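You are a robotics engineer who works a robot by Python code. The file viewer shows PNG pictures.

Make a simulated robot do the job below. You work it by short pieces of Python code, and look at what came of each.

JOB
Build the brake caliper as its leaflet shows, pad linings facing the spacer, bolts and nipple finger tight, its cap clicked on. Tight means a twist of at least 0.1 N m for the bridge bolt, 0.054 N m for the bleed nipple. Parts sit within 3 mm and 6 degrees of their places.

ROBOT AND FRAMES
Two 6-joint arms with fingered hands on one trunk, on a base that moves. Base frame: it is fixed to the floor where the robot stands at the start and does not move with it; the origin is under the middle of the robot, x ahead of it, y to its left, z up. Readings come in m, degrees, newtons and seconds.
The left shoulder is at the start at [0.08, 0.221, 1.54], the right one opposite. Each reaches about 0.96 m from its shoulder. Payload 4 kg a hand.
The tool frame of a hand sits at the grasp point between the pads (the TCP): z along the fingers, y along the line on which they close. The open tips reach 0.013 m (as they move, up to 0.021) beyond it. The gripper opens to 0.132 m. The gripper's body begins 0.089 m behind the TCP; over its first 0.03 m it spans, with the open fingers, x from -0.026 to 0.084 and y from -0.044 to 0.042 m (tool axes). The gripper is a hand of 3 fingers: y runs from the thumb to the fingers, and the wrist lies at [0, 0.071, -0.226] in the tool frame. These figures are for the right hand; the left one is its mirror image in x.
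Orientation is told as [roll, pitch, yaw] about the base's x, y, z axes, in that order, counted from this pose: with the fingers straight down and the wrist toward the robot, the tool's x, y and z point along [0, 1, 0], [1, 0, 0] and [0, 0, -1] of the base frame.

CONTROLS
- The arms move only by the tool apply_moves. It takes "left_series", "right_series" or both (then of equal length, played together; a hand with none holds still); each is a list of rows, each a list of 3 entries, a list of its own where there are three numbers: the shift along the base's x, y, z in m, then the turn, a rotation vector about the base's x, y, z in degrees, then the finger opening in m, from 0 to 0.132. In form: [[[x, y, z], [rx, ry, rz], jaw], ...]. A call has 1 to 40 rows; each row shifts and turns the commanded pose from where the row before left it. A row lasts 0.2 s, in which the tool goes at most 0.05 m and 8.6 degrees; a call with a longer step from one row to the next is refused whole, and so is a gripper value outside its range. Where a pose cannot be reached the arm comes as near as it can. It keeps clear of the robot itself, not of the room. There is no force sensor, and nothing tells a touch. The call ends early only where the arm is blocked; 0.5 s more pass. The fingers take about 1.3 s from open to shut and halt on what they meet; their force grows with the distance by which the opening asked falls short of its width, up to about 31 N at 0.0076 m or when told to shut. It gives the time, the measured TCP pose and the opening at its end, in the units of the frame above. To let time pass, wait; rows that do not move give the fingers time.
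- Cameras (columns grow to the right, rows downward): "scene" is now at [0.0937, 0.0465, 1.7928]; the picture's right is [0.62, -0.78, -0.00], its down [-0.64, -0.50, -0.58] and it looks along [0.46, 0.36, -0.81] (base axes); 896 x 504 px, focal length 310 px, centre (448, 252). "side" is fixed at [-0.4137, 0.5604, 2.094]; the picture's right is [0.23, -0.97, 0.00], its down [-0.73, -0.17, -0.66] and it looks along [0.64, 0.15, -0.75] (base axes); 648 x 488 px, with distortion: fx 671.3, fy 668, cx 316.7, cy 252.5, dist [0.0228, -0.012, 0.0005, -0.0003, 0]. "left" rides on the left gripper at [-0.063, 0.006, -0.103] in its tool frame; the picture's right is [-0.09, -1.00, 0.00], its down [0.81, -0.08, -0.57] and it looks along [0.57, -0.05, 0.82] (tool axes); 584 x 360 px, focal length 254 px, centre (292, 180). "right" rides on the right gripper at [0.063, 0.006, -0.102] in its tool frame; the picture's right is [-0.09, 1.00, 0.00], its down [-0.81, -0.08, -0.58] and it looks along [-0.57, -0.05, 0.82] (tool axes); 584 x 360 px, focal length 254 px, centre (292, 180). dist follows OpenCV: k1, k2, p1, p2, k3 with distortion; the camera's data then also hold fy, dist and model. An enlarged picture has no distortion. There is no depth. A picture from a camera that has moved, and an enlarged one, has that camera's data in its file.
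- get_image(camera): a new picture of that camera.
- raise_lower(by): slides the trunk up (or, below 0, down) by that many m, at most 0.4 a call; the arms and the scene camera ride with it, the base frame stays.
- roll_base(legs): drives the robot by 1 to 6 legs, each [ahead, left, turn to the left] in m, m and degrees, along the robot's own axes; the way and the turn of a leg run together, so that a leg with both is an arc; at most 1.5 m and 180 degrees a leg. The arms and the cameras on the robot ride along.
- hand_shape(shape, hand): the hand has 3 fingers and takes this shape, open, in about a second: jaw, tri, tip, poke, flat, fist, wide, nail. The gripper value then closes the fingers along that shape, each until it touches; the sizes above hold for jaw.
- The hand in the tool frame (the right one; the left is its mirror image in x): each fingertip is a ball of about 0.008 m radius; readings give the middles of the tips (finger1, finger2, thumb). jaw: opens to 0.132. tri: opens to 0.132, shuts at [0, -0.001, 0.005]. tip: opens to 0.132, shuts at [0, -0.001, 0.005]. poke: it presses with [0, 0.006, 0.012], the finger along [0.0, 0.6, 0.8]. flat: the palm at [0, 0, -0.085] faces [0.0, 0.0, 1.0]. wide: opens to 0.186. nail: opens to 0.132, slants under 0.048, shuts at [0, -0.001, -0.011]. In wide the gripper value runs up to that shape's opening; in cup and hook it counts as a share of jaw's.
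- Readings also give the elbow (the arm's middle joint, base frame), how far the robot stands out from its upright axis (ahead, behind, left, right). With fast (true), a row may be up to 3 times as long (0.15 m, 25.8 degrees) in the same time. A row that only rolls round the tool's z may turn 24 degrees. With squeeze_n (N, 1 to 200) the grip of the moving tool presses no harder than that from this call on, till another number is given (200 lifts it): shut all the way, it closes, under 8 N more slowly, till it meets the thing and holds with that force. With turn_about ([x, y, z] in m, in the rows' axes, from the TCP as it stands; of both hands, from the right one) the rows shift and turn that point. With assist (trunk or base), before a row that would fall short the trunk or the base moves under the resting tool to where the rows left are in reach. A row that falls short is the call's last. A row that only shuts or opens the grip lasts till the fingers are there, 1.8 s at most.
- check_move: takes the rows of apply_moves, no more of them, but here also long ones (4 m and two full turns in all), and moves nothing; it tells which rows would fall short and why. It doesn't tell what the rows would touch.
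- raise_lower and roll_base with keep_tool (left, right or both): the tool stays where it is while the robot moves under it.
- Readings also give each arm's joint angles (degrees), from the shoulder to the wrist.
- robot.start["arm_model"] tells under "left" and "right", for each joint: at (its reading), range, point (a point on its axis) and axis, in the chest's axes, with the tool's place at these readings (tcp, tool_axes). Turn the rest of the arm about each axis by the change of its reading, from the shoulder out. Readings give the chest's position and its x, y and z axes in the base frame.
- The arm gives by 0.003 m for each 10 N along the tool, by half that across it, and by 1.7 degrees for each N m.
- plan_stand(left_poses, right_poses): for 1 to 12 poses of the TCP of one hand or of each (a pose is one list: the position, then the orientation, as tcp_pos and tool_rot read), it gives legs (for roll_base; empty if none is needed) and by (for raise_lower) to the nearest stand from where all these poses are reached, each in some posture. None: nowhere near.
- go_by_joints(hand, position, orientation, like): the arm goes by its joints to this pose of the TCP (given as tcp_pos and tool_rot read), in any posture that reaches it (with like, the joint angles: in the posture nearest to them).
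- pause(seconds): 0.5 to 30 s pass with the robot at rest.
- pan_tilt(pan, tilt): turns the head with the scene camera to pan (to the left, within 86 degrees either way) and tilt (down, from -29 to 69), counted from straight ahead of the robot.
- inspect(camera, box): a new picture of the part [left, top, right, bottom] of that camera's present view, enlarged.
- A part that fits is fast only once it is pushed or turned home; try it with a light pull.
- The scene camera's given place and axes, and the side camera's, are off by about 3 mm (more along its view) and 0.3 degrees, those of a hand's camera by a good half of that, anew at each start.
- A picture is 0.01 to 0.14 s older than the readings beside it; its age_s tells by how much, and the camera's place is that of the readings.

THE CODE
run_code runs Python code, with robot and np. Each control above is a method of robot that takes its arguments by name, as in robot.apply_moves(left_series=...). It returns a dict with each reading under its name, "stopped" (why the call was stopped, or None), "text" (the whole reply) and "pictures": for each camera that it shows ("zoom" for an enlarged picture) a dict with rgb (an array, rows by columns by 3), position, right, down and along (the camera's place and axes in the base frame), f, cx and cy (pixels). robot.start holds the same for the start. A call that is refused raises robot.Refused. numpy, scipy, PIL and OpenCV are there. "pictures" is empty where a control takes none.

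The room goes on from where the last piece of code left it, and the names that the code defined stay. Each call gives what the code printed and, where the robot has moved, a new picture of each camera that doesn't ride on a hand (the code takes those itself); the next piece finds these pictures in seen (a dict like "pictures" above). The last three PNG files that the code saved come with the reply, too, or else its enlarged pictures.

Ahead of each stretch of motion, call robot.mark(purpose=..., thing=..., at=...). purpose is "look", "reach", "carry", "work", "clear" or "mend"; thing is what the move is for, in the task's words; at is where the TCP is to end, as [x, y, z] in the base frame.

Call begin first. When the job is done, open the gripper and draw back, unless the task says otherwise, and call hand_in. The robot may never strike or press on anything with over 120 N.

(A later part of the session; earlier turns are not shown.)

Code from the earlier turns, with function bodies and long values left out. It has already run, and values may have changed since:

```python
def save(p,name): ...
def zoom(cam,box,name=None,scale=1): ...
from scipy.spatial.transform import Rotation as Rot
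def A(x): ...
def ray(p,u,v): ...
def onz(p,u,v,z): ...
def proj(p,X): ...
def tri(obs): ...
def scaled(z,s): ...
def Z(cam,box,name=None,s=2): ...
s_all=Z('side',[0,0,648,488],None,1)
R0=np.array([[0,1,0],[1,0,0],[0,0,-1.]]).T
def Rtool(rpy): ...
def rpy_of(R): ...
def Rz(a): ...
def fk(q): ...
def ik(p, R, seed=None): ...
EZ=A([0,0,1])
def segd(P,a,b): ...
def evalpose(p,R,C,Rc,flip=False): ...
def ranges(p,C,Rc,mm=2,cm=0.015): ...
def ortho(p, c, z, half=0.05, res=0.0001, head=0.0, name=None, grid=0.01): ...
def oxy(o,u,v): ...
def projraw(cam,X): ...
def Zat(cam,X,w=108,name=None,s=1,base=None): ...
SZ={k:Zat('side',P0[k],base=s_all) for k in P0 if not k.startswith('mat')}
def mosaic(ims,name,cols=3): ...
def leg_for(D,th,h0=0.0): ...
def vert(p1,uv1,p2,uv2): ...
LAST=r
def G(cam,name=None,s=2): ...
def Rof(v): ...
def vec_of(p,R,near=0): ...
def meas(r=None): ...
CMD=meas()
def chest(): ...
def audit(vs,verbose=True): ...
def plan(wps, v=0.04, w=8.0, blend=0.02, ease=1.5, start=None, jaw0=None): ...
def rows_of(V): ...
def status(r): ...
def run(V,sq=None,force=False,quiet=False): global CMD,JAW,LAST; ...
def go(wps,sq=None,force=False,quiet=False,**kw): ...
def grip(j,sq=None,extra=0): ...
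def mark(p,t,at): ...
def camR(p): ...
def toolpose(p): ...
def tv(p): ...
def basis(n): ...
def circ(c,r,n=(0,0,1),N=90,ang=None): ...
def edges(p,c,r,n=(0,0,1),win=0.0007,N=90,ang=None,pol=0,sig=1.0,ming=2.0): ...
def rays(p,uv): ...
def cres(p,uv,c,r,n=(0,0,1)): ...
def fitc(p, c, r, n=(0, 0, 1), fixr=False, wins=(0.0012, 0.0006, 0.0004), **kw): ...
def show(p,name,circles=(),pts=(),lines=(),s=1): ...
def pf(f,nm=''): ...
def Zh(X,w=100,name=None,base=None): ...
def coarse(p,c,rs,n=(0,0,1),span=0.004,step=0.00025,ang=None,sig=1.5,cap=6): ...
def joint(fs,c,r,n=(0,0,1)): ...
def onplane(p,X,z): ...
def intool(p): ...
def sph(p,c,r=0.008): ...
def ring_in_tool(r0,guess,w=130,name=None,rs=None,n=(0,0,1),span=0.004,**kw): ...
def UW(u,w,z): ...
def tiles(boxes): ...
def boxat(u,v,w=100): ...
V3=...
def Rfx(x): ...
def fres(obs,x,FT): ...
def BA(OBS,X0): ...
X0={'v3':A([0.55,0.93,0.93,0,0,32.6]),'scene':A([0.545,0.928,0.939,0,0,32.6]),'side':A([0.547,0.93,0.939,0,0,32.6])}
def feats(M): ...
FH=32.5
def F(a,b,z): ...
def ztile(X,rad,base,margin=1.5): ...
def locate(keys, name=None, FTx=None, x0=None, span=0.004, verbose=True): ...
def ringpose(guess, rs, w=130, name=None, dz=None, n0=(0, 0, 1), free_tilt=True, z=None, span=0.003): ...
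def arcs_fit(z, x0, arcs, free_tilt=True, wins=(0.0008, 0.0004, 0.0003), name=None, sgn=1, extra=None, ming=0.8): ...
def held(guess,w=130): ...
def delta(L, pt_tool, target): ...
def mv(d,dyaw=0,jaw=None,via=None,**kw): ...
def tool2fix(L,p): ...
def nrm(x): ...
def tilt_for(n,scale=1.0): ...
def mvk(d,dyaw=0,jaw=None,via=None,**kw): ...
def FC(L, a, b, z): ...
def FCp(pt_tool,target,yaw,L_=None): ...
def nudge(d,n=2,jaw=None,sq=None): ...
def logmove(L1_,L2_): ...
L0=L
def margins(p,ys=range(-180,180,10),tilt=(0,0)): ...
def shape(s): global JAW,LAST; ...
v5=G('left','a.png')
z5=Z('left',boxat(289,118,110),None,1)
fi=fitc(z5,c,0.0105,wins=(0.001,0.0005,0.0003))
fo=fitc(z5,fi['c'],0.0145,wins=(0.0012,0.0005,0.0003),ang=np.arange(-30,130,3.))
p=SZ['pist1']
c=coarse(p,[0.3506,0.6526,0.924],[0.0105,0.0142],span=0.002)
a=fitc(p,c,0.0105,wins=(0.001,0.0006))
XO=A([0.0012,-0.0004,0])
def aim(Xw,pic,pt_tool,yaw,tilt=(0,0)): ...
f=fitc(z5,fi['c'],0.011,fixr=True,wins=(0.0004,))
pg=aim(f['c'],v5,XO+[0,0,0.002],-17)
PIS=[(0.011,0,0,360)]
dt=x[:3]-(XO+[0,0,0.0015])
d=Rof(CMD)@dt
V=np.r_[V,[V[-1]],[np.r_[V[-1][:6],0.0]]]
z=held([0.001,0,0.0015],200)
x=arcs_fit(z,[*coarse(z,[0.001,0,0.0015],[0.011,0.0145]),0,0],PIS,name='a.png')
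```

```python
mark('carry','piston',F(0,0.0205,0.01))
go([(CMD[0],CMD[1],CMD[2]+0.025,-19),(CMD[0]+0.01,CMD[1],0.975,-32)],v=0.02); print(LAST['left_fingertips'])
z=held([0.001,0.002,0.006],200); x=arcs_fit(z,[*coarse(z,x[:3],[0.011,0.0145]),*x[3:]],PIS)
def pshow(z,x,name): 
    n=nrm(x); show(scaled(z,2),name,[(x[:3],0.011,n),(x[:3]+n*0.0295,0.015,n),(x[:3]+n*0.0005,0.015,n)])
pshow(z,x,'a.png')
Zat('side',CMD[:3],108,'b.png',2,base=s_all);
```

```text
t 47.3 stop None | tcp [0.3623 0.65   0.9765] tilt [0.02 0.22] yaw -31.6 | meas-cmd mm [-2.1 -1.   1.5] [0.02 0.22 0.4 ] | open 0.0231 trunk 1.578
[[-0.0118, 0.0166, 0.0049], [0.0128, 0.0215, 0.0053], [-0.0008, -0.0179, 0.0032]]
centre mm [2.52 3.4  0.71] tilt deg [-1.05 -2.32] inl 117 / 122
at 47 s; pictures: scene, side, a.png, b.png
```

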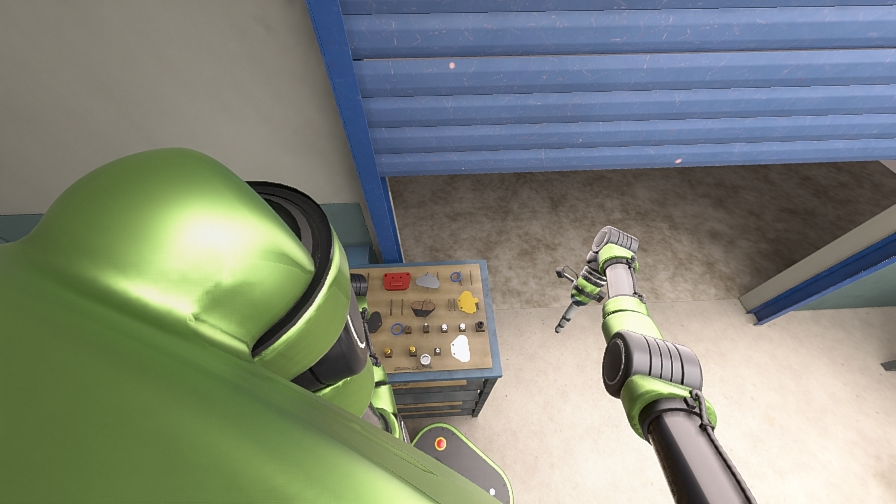

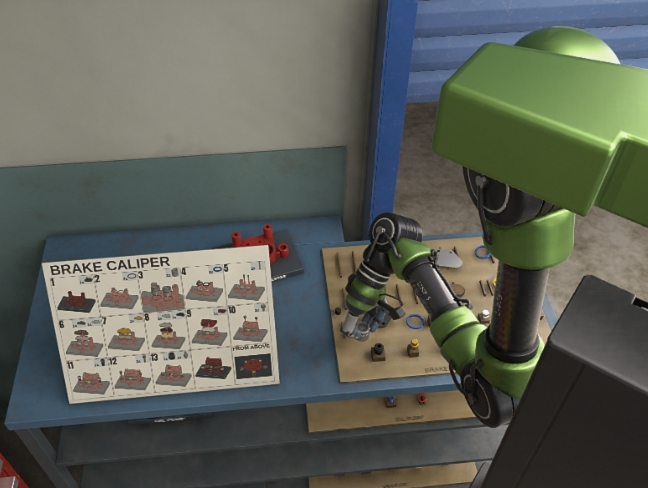

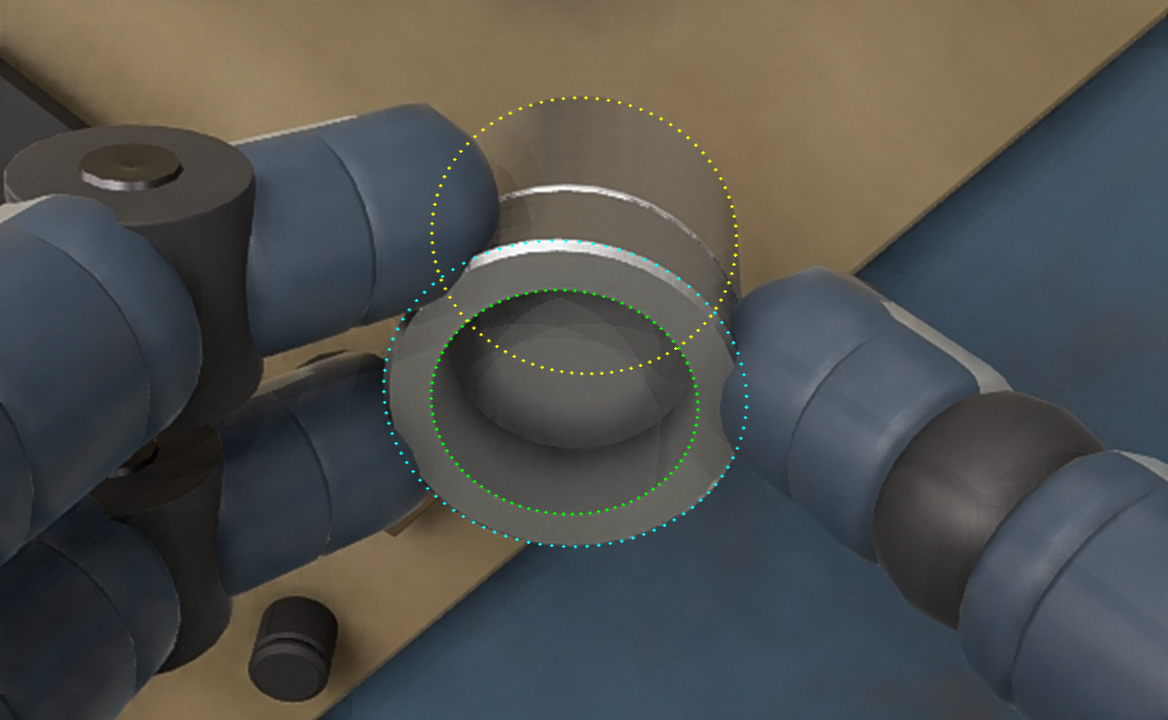

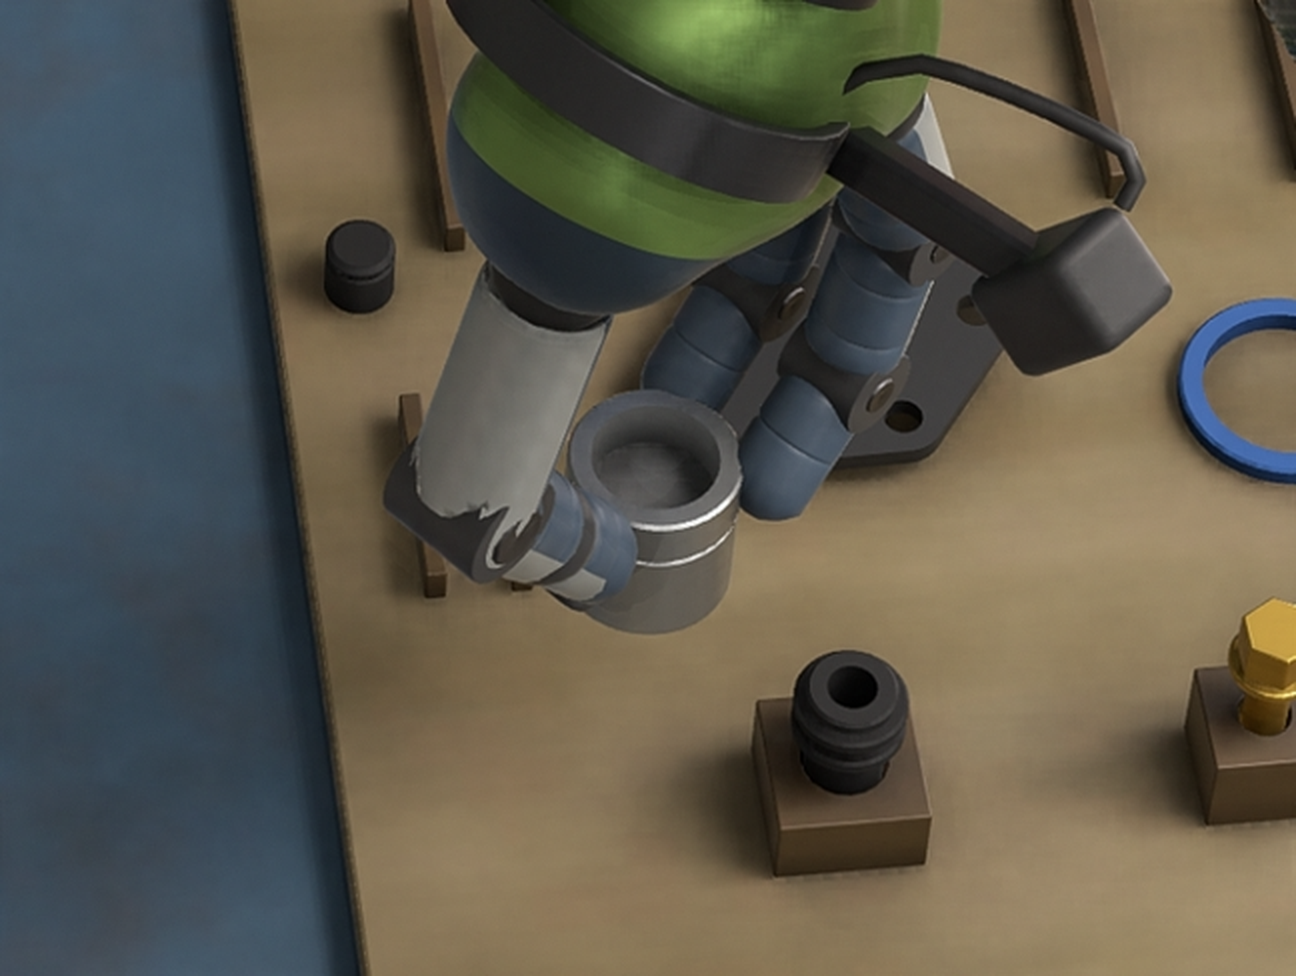

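```python
def upright(n,yaw):
    v=Rz(yaw)@R0@A(n); ax=np.cross(v,-EZ); s=np.linalg.norm(ax); return np.degrees(ax/s*np.arcsin(s))[:2] if s>1e-9 else A([0,0.])
def FCq(pt_tool,target,yaw,tilt=(0,0),L_=None): return FC(L_ or L0,*target)-Rof([0,0,0,*tilt,yaw])@A(pt_tool)
xp=x; n=nrm(xp); tl=upright(n,-60); bot=xp[:3]+n*0.03
tgt=FCq(bot,[0,.0205,0.005],-60,tl)
V=plan([(*UW(0.72,0.54,1.0),-55,None,*tl),(tgt[0],tgt[1],0.995,-60,None,*tl),(*tgt,-60,None,*tl)],blend=0.04,v=0.04)
print(len(V),audit(V)); run(V)
L=locate(['nip','earL','earR','pinL','pinR','postL'])
z=held([0.001,0.002,0.012],200); xp=arcs_fit(z,xp,PIS); n=nrm(xp); bot=xp[:3]+n*0.03; pshow(z,xp,'a.png')
print(delta(L,bot,[0,.0205,0])*1e3,'axis',np.degrees((L['R']@n)[:2]))
```

```text
12 {'joint': (7.582, 0), 'elbow': (49.07, 11), 'leaf': (0.074, 11), 'camleaf': (0.058, 8), 'post': (0.087, 5), 'wall': (0.079, 11)}
t 50.4 stop None | tcp [0.5357 0.9487 0.9658] tilt [-1.58 -2.07] yaw -59.98 | meas-cmd mm [-0.6 -1.5  2.8] [-0.1  -0.    0.02] | open 0.0222 trunk 1.5783
fix [ 0.5507  0.9319  0.9295 -0.3447 -0.0793 32.3641] 
 tool in fixture mm [-2.58 23.84 35.91] [ -2.3   -0.99 -92.39] {'nip': (89, 0.015), 'earL': (90, 0.017), 'earR': (90, 0.02), 'pinL': (6, 0.136), 'pinR': (15, 0.143), 'postL': (90, 0.026)}
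centre mm [2.68 2.64 1.05] tilt deg [-0.92 -0.72] inl 118 / 122
[-0.1759  0.1589 -5.0305] axis [ 0.0979 -1.5464]
at 50 s; pictures: scene, side, a.png
```

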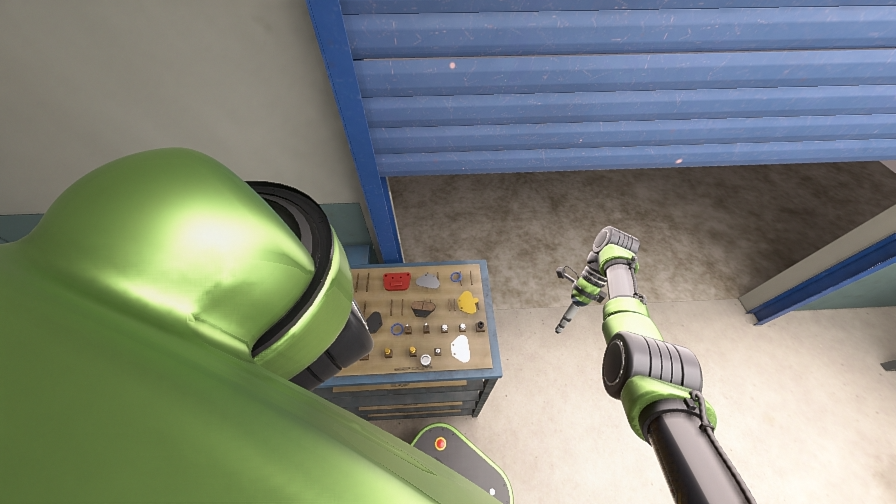

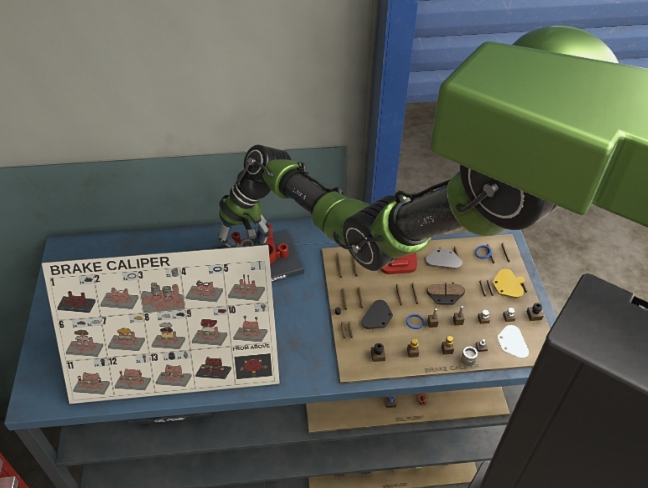

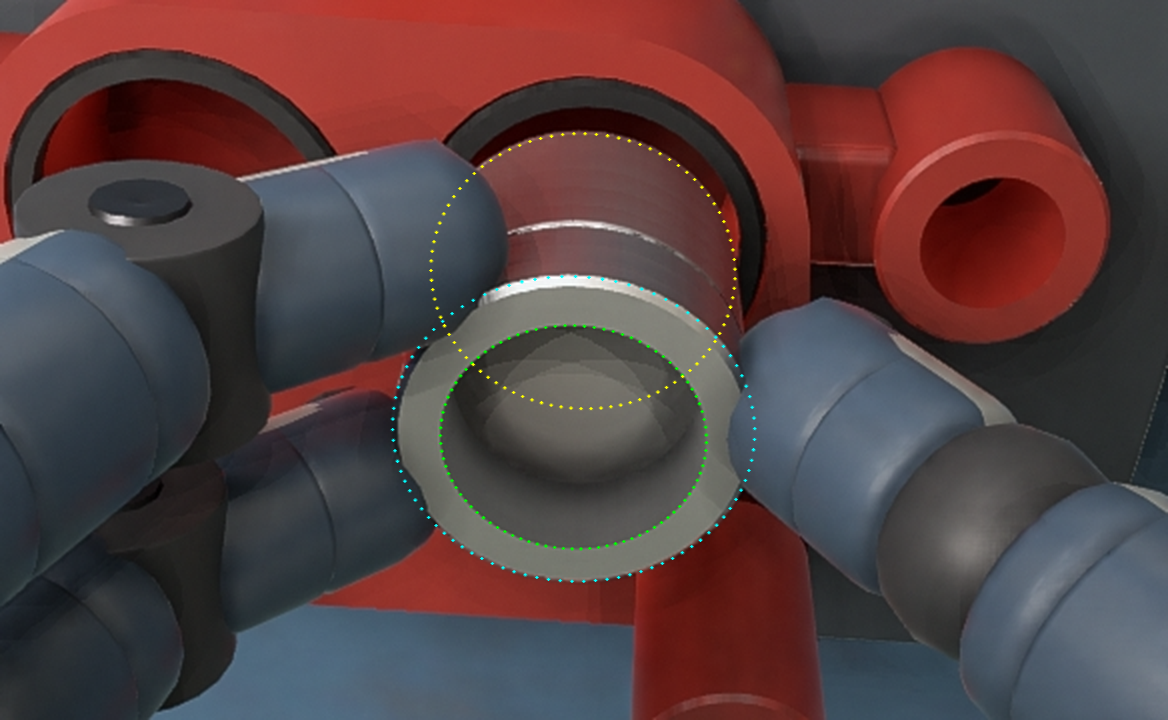

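```python
PIS2=[(0.011,0,0,360),(0.015,0.0296,135,275)]
xp=arcs_fit(z,xp,PIS2,wins=(0.0006,0.0004,0.0003),name='b.png'); n=nrm(xp); bot=xp[:3]+n*0.03
print(delta(L,bot,[0,.0205,0])*1e3,'axis',np.degrees((L['R']@n)[:2]))
def align(L,pt,target,n=None,dyaw=0):
    # new commanded 6-vector: tool point pt goes to the fixture point target, tool direction n becomes vertical
    Rn=np.eye(3)
    if n is not None:
        v=L['R']@A(n); ax=np.cross(v,-EZ); Rn=Rot.from_rotvec(ax).as_matrix()
    Rn=Rz(dyaw)@Rn
    pn=A(target)-Rn@L['R']@A(pt); Rw=Rz(FH)
    return vec_of(L['cmd'][:3]+Rw@(pn-L['p']),Rw@Rn@Rw.T@Rof(L['cmd']),L['cmd'][5])
def wp(v,dz=0,jaw=None): return (v[0],v[1],v[2]+dz,v[5],jaw,v[3],v[4])
c=align(L,bot,[0,.0205,0],n); print(c-CMD)
mark('work','piston',c)
go([wp(c,0.003),wp(c,-0.006)],v=0.003,blend=0.001)
Lp=L; L=locate(['nip','earL','earR','postL']); logmove(Lp,L)
z=held([0.001,0.002,0.008],200); xp=arcs_fit(z,xp,PIS); n=nrm(xp); bot=xp[:3]+n*0.03; pshow(z,xp,'a.png')
print('top',tool2fix(L,xp[:3])*1e3,'bottom',tool2fix(L,bot)*1e3)
```

```text
centre mm [2.5  2.64 0.76] tilt deg [-1.33 -0.63] inl 155 / 165
[ 0.1492  0.3931 -5.3217] axis [-0.3131 -1.6226]
[ 0.0005 -0.0004 -0.0052  1.5363  0.6079 -0.0198]
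t 51.8 stop None | tcp [0.5361 0.9486 0.953 ] tilt [-0.5  -1.55] yaw -60.29 | meas-cmd mm [-0.6 -1.2  1.3] [-0.55 -0.09 -0.27] | open 0.0219 trunk 1.5783
fix [ 0.5507  0.9312  0.9288 -0.1702 -0.0313 32.3446] 
 tool in fixture mm [-2.47 23.95 24.04] [ -0.97  -1.07 -92.56] {'nip': (88, 0.027), 'earL': (90, 0.023), 'earR': (90, 0.021), 'postL': (90, 0.023)}
cmd [  0.18  -0.58 -11.24] actual [  0.11   0.11 -11.87] err [-0.07  0.69 -0.63]
centre mm [2.72 2.7  1.08] tilt deg [-0.64 -0.37] inl 118 / 122
top [ 0.1509 21.1071 23.0548] bottom [ 0.3874 20.8094 -6.9428]
at 52 s; pictures: scene, side, b.png, a.png
```

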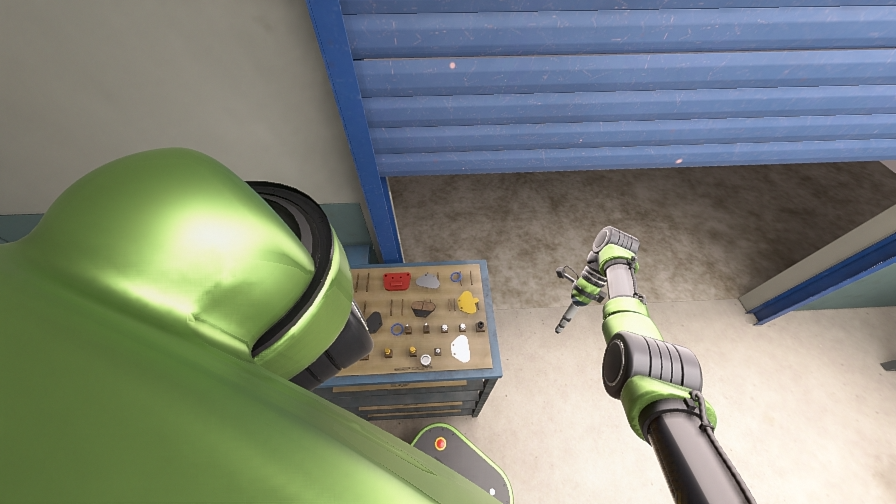

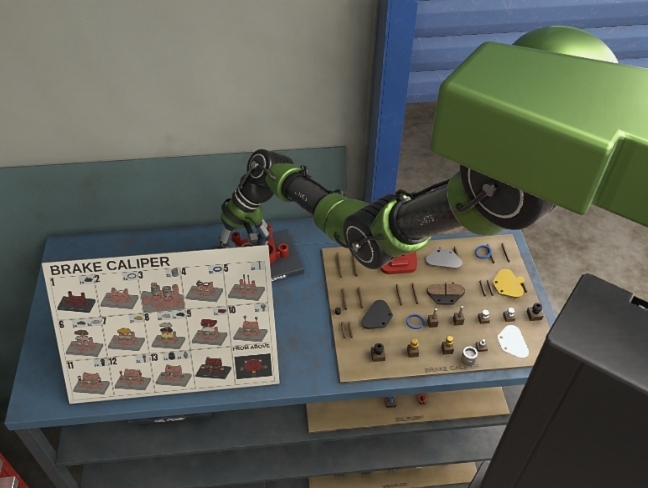

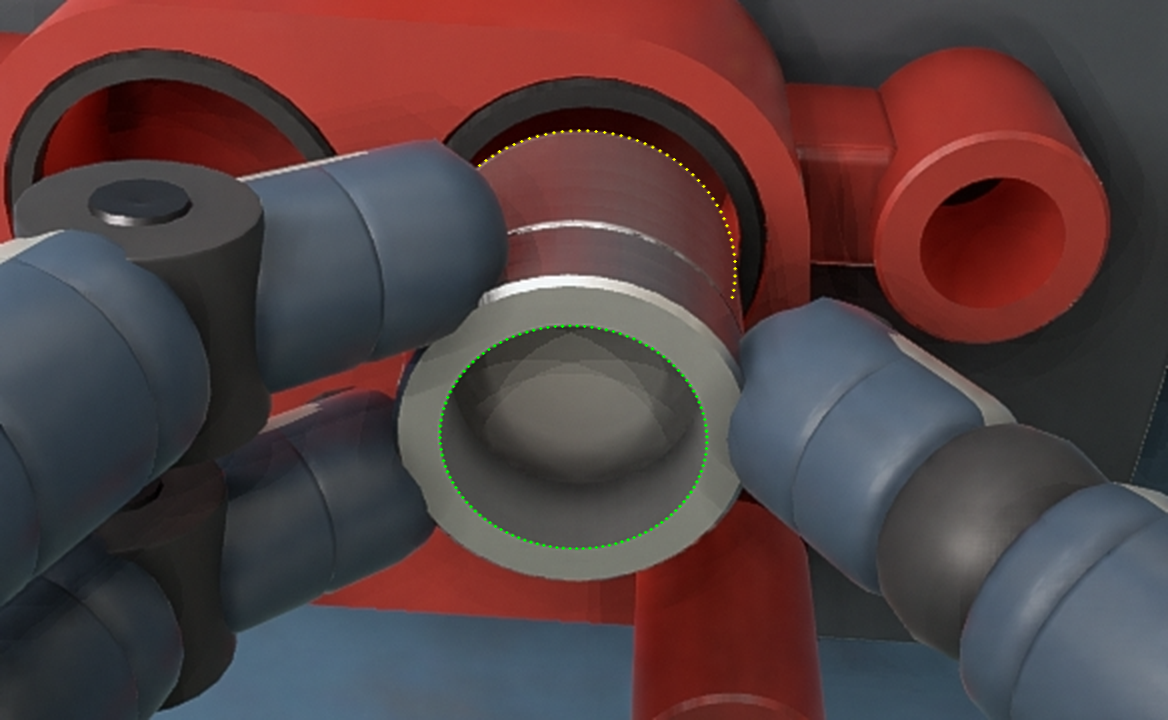

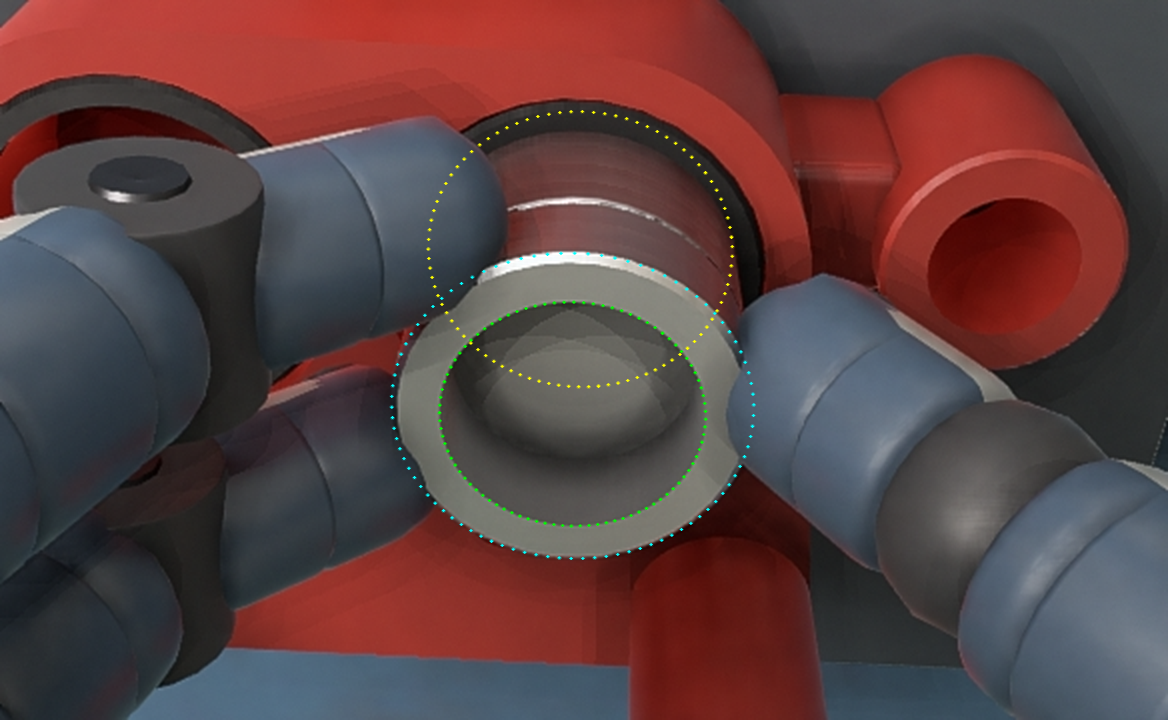

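```python
d=Rz(FH)@A([-0.0001,-0.0005,-0.008])
V=plan([(*(CMD[:3]+d),CMD[5],None,*CMD[3:5])],v=0.004); run(V)
Lp=L; L=locate(['nip','earL','earR','postL']); logmove(Lp,L)
z=held([0.001,0.002,0.005],200); xp=arcs_fit(z,xp,PIS); print('top',tool2fix(L,xp[:3])*1e3)
grip(0.036)
L=locate(['nip','earL','earR','postL'])
def fix2tool(L,p): return L['R'].T@(A(p)-L['p'])
z=held([0.001,0.002,0.008],200); save(scaled(z,2),'a.png')
```

```text
t 53.1 stop None | tcp [0.5364 0.95   0.9444] tilt [-0.13 -1.58] yaw -60.09 | meas-cmd mm [-0.5  0.7  0.7] [-0.19 -0.12 -0.07] | open 0.0219 trunk 1.5783
fix [ 0.5504  0.9312  0.9292 -0.1404 -0.2561 32.4421] 
 tool in fixture mm [-2.82 23.26 15.83] [ -0.92  -1.05 -92.55] {'nip': (90, 0.024), 'earL': (77, 0.021), 'earR': (90, 0.021), 'postL': (90, 0.024)}
cmd [-0.1 -0.5 -8. ] actual [-0.35 -0.68 -8.2 ] err [-0.25 -0.18 -0.2 ]
centre mm [2.75 2.67 1.09] tilt deg [-0.56 -0.7 ] inl 120 / 122
top [-0.1712 20.4523 14.8361]
t 54.3 stop None | tcp [0.5364 0.9499 0.9444] tilt [-0.13 -1.58] yaw -60.09 | meas-cmd mm [-0.5  0.6  0.7] [-0.19 -0.12 -0.07] | open 0.0365 trunk 1.5783
fix [ 0.5503  0.9313  0.9292 -0.1573 -0.2289 32.4428] 
 tool in fixture mm [-2.93 23.2  15.85] [ -0.94  -1.07 -92.56] {'nip': (87, 0.024), 'earL': (58, 0.023), 'earR': (71, 0.023), 'postL': (90, 0.02)}
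at 54 s; pictures: scene, side, a.png
```

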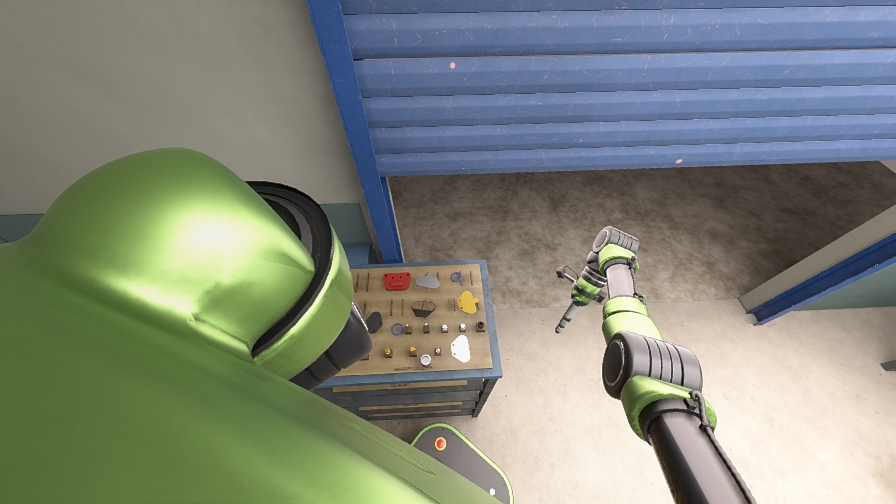

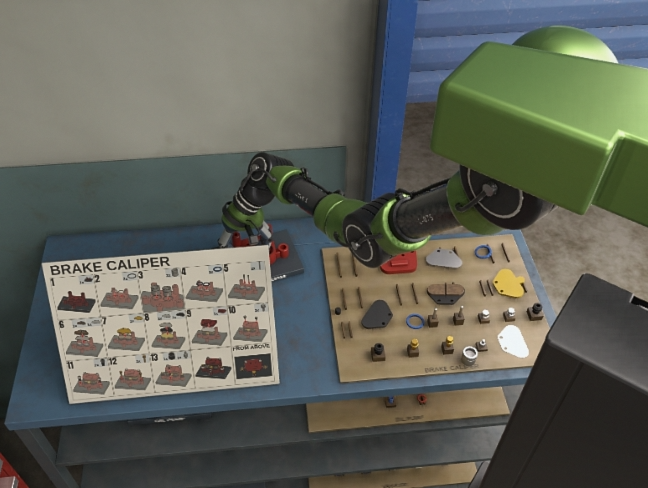

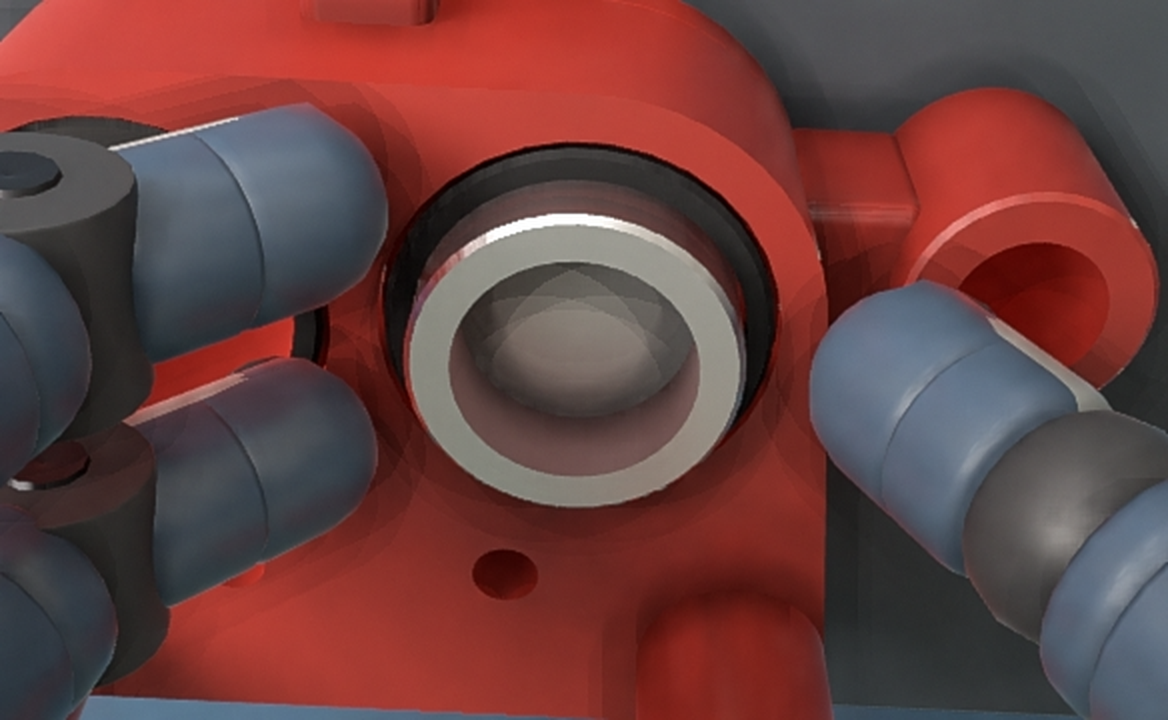

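```python
g=fix2tool(L,[0,.0205,0.007]); xp=arcs_fit(z,[*coarse(z,g,[0.011,0.0145]),0,0],PIS,wins=(0.001,0.0006,0.0003)); print('top',tool2fix(L,xp[:3])*1e3)
p=V3['boreL']; x3=X0['v3']; R3=Rfx(x3)
show(scaled(p,2),'a.png',[(x3[:3]+R3@A([0,.0205,dz]),0.0155,R3[:,2]) for dz in (-0.0028,-0.020,-0.024,-0.028)]);
```

```text
centre mm [3.42 2.65 9.58] tilt deg [-1.06 -0.86] inl 122 / 122
top [ 0.5396 20.2492  6.3828]
at 54 s; pictures: a.png
```

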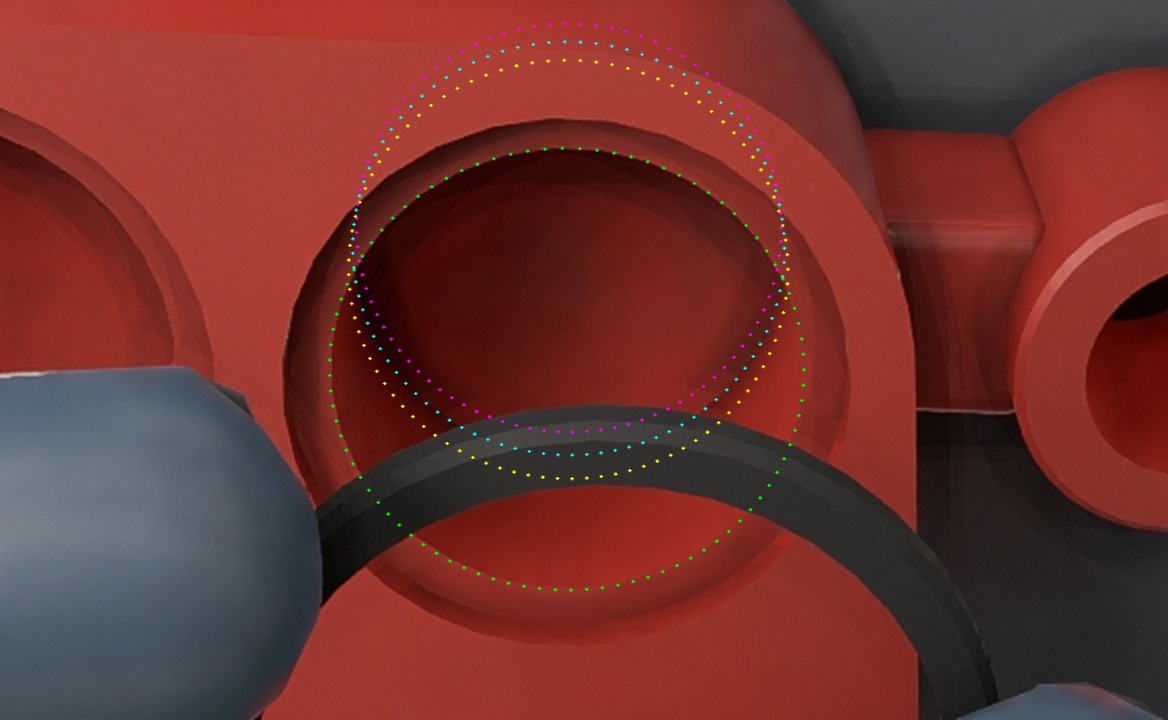

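```python
def enh(p,lo=None,hi=None,ch=None):
    q=dict(p); im=p['rgb'].astype(float); 
    if ch is not None: im=np.repeat(im[...,ch:ch+1],3,2)
    lo=np.percentile(im,1) if lo is None else lo; hi=np.percentile(im,99) if hi is None else hi
    q['rgb']=np.clip((im-lo)/(hi-lo)*255,0,255).astype(np.uint8); return q
p=scaled(V3['boreR'],2)
show(enh(p,40,170,0),'a.png',[(x3[:3]+R3@A([0,-.0205,dz]),0.0155,R3[:,2],0,np.arange(0,360,12.)) for dz in (-0.0028,-0.022,-0.024,-0.026)]);
```

```text
at 54 s; pictures: a.png
```

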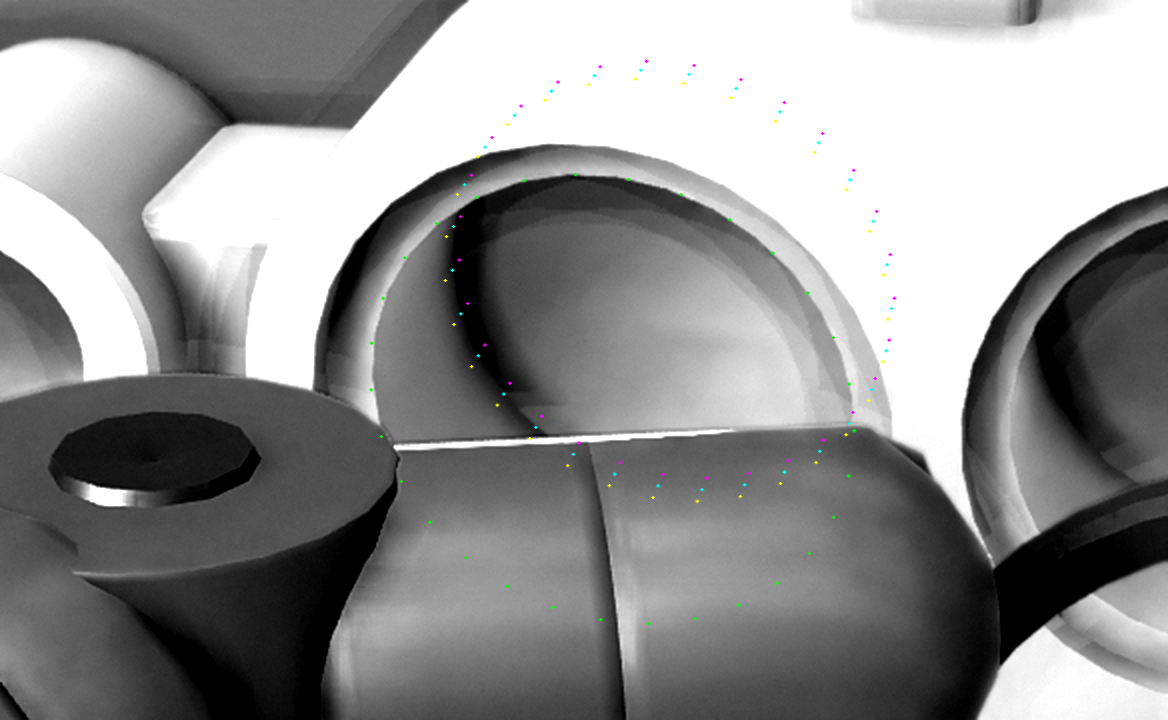

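```python
mark('work','piston',F(0,0.0205,0.016))
c=align(L,XO+[0,0.002,0.0135],[0,.0205,0.0],[0,0,1]); print(c-CMD)
V=plan([wp(c,0.0095,0.034),wp(c,0.0105,0.004)],v=0.006,blend=0); V=np.r_[V,[V[-1]]*2]; run(V); print(LAST['left_fingertips'])
L=locate(['nip','earL','earR','postL']); Lq=L
z=held([0.001,0.002,0.014],200); save(scaled(z,2),'b.png')
go([wp(c,-0.001)],v=0.003); print(LAST['left_fingertips'])
L=locate(['nip','earL','earR','postL']); logmove(Lq,L)
z=held([0.001,0.002,0.014],200); save(scaled(z,2),'a.png')
```

```text
[ 0.0021  0.0001 -0.0024  0.2197  1.4045 -0.0035]
t 57.5 stop None | tcp [0.5383 0.9487 0.9536] tilt [ 0.27 -0.07] yaw -60.0 | meas-cmd mm [-0.7 -0.7  1.7] [-0.   -0.02  0.02] | open 0.0035 trunk 1.5783
[[-0.0121, 0.0099, 0.0045], [0.0123, 0.0103, 0.0057], [-0.0003, -0.0112, 0.004]]
fix [ 0.5501  0.9307  0.9286 -0.0975 -0.2134 32.3596] 
 tool in fixture mm [-1.1  21.56 24.45] [  0.23  -0.11 -92.55] {'nip': (84, 0.022), 'earL': (90, 0.018), 'earR': (90, 0.017), 'postL': (90, 0.019)}
t 58.8 stop None | tcp [0.5381 0.9503 0.952 ] tilt [ 0.68 -0.19] yaw -60.2 | meas-cmd mm [-0.9  0.9 11.6] [ 0.41 -0.13 -0.18] | open 0.0038 trunk 1.579
[[-0.0121, 0.0099, 0.0045], [0.0121, 0.01, 0.0053], [-0.0003, -0.0112, 0.004]]
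fix [ 0.5505  0.931   0.9298 -0.064  -0.185  32.4157] 
 tool in fixture mm [-0.42 22.4  21.63] [  0.47  -0.37 -92.62] {'nip': (84, 0.02), 'earL': (90, 0.018), 'earR': (89, 0.019), 'postL': (90, 0.017)}
cmd [  0.    0.  -11.5] actual [ 0.67  0.84 -2.81] err [0.67 0.84 8.69]
at 59 s; pictures: scene, side, b.png, a.png
```

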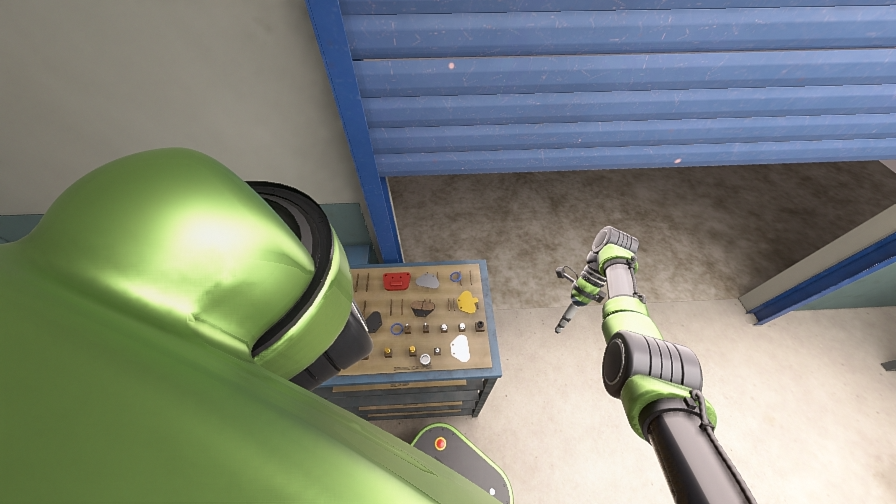

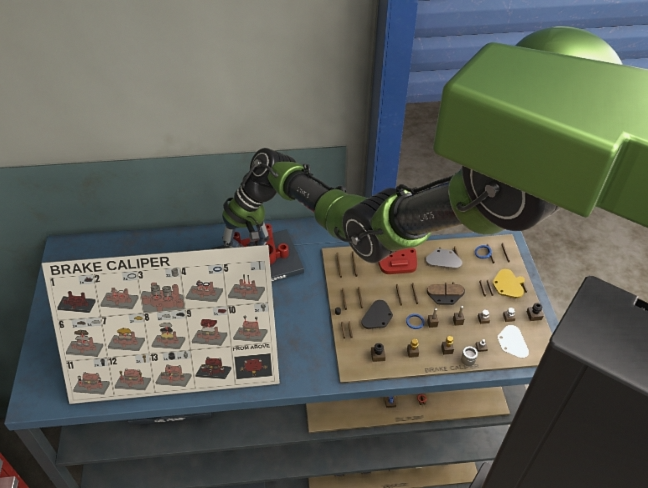

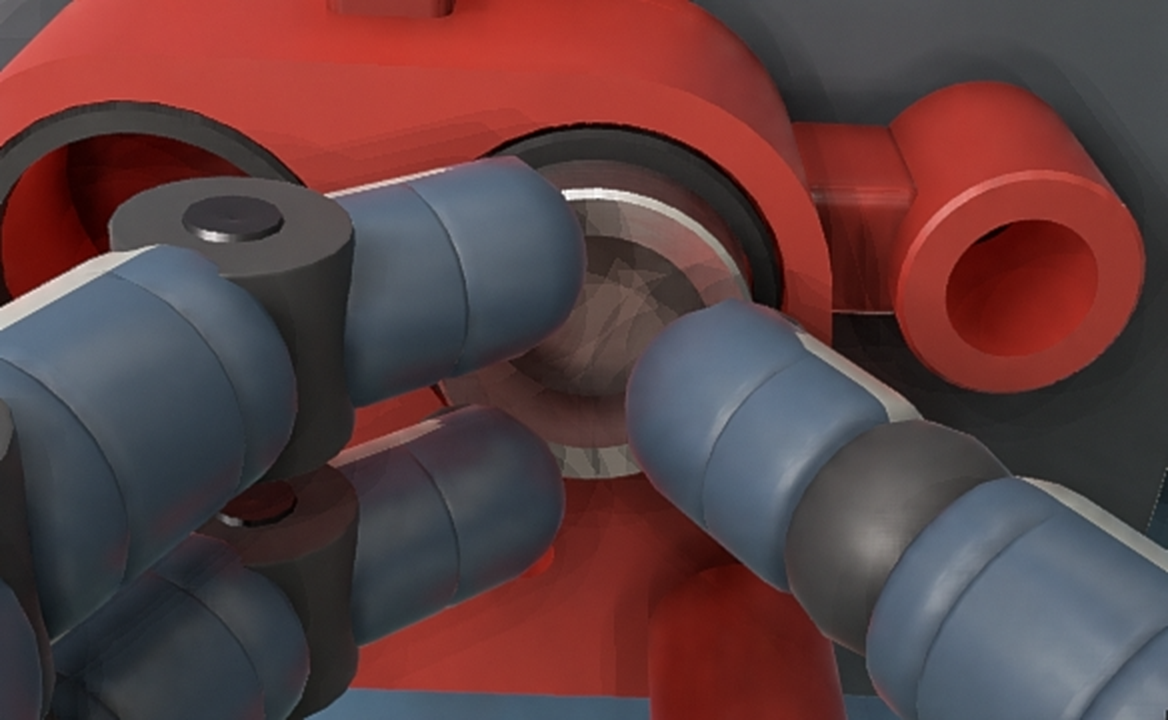

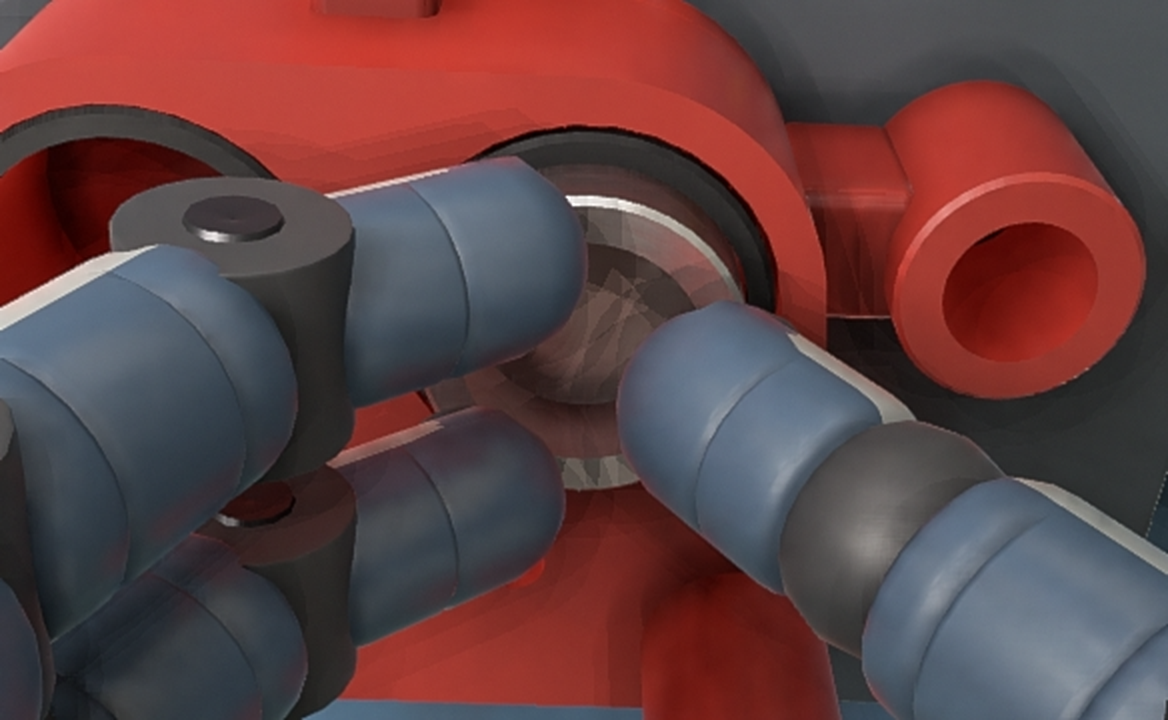

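```python
xx=L['x']; Rr=L['Rf']; p=ztile(xx[:3]+Rr@A([0,-.0205,-0.012]),0.017,L['b']); p=scaled(p,2); save(p,'b.png')
show(enh(p,20,150,0),'a.png',[(xx[:3]+Rr@A([0,-.0205,dz]),0.0155,Rr[:,2],0,np.arange(0,360,6.)) for dz in (-0.0028,-0.021,-0.024,-0.027)]);
```

```text
at 59 s; pictures: b.png, a.png
```

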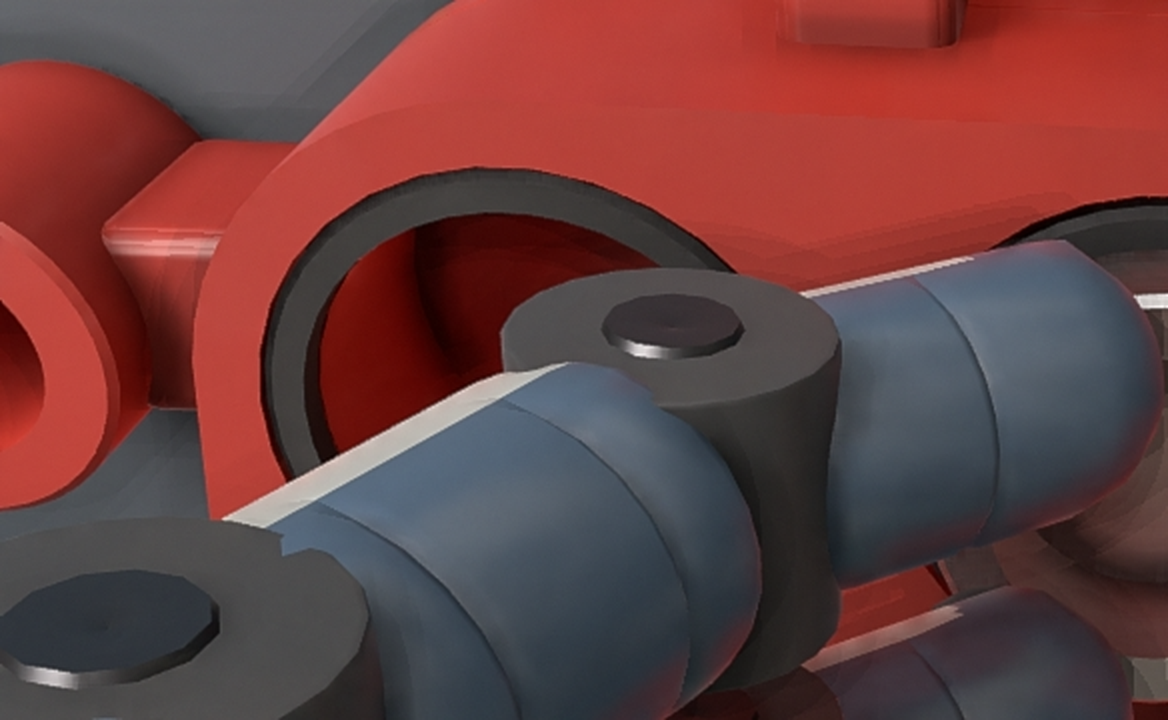

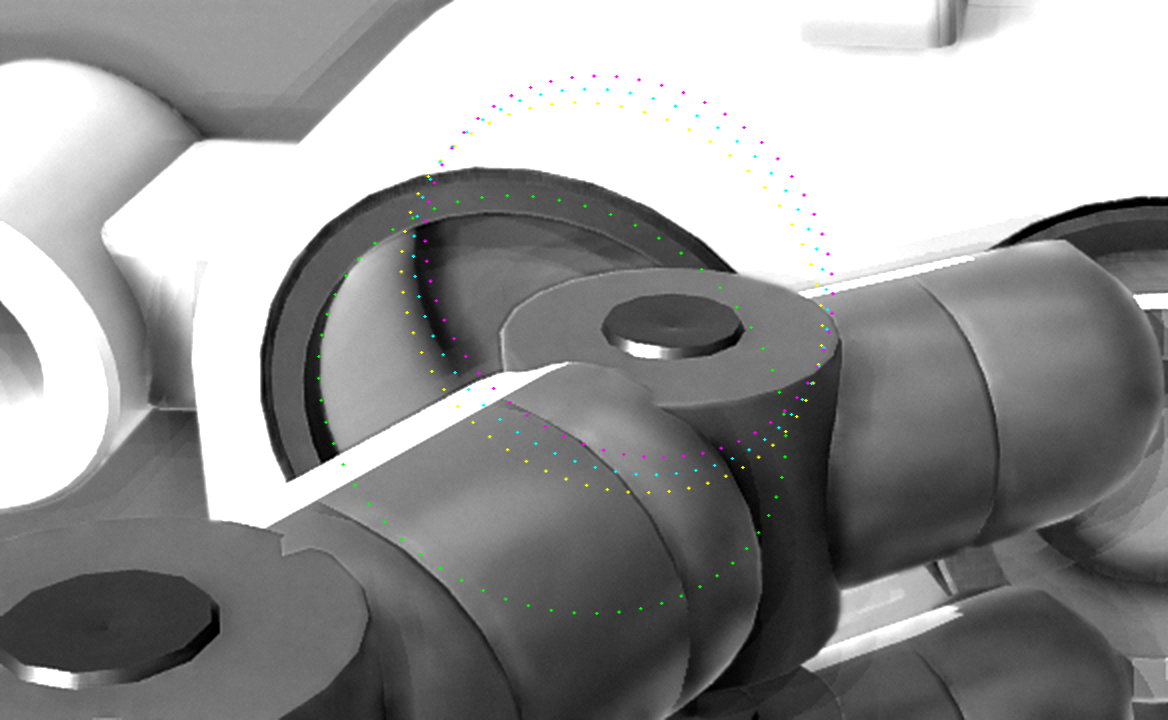

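```python
mark('reach','piston',[0.398,0.429,0.918])
V=plan([(CMD[0],CMD[1],0.99,-60,0.01),(*UW(0.72,0.5,1.0),-95,0.04),(0.405,0.435,0.985,-150,0.042),(0.4005,0.430,0.945,-160,0.04)],blend=0.05,v=0.045)
print(len(V),audit(V)); run(V)
G('left','b.png')
z=held([0.001,0,0.028],200); x=arcs_fit(z,[*coarse(z,[0.001,0,0.028],[0.011,0.0145],span=0.006),0,0],PIS,free_tilt=False,wins=(0.0012,0.0006,0.0003),name='a.png')
```

```text
16 {'joint': (22.235, 12), 'elbow': (46.549, 0), 'leaf': (0.082, 0), 'camleaf': (0.062, 2), 'post': (0.094, 4), 'wall': (0.072, 0)}
t 62.2 stop None | tcp [0.4605 0.5643 0.9934] tilt [-0.25  0.16] yaw -123.3 | meas-cmd mm [ 60.  134.3  48.4] [-0.25  0.16 36.7 ] | open 0.0405 trunk 1.5791
centre mm [-5.    6.95 29.38] tilt deg [0. 0.] inl 11 / 38
at 62 s; pictures: scene, side, b.png, a.png
```

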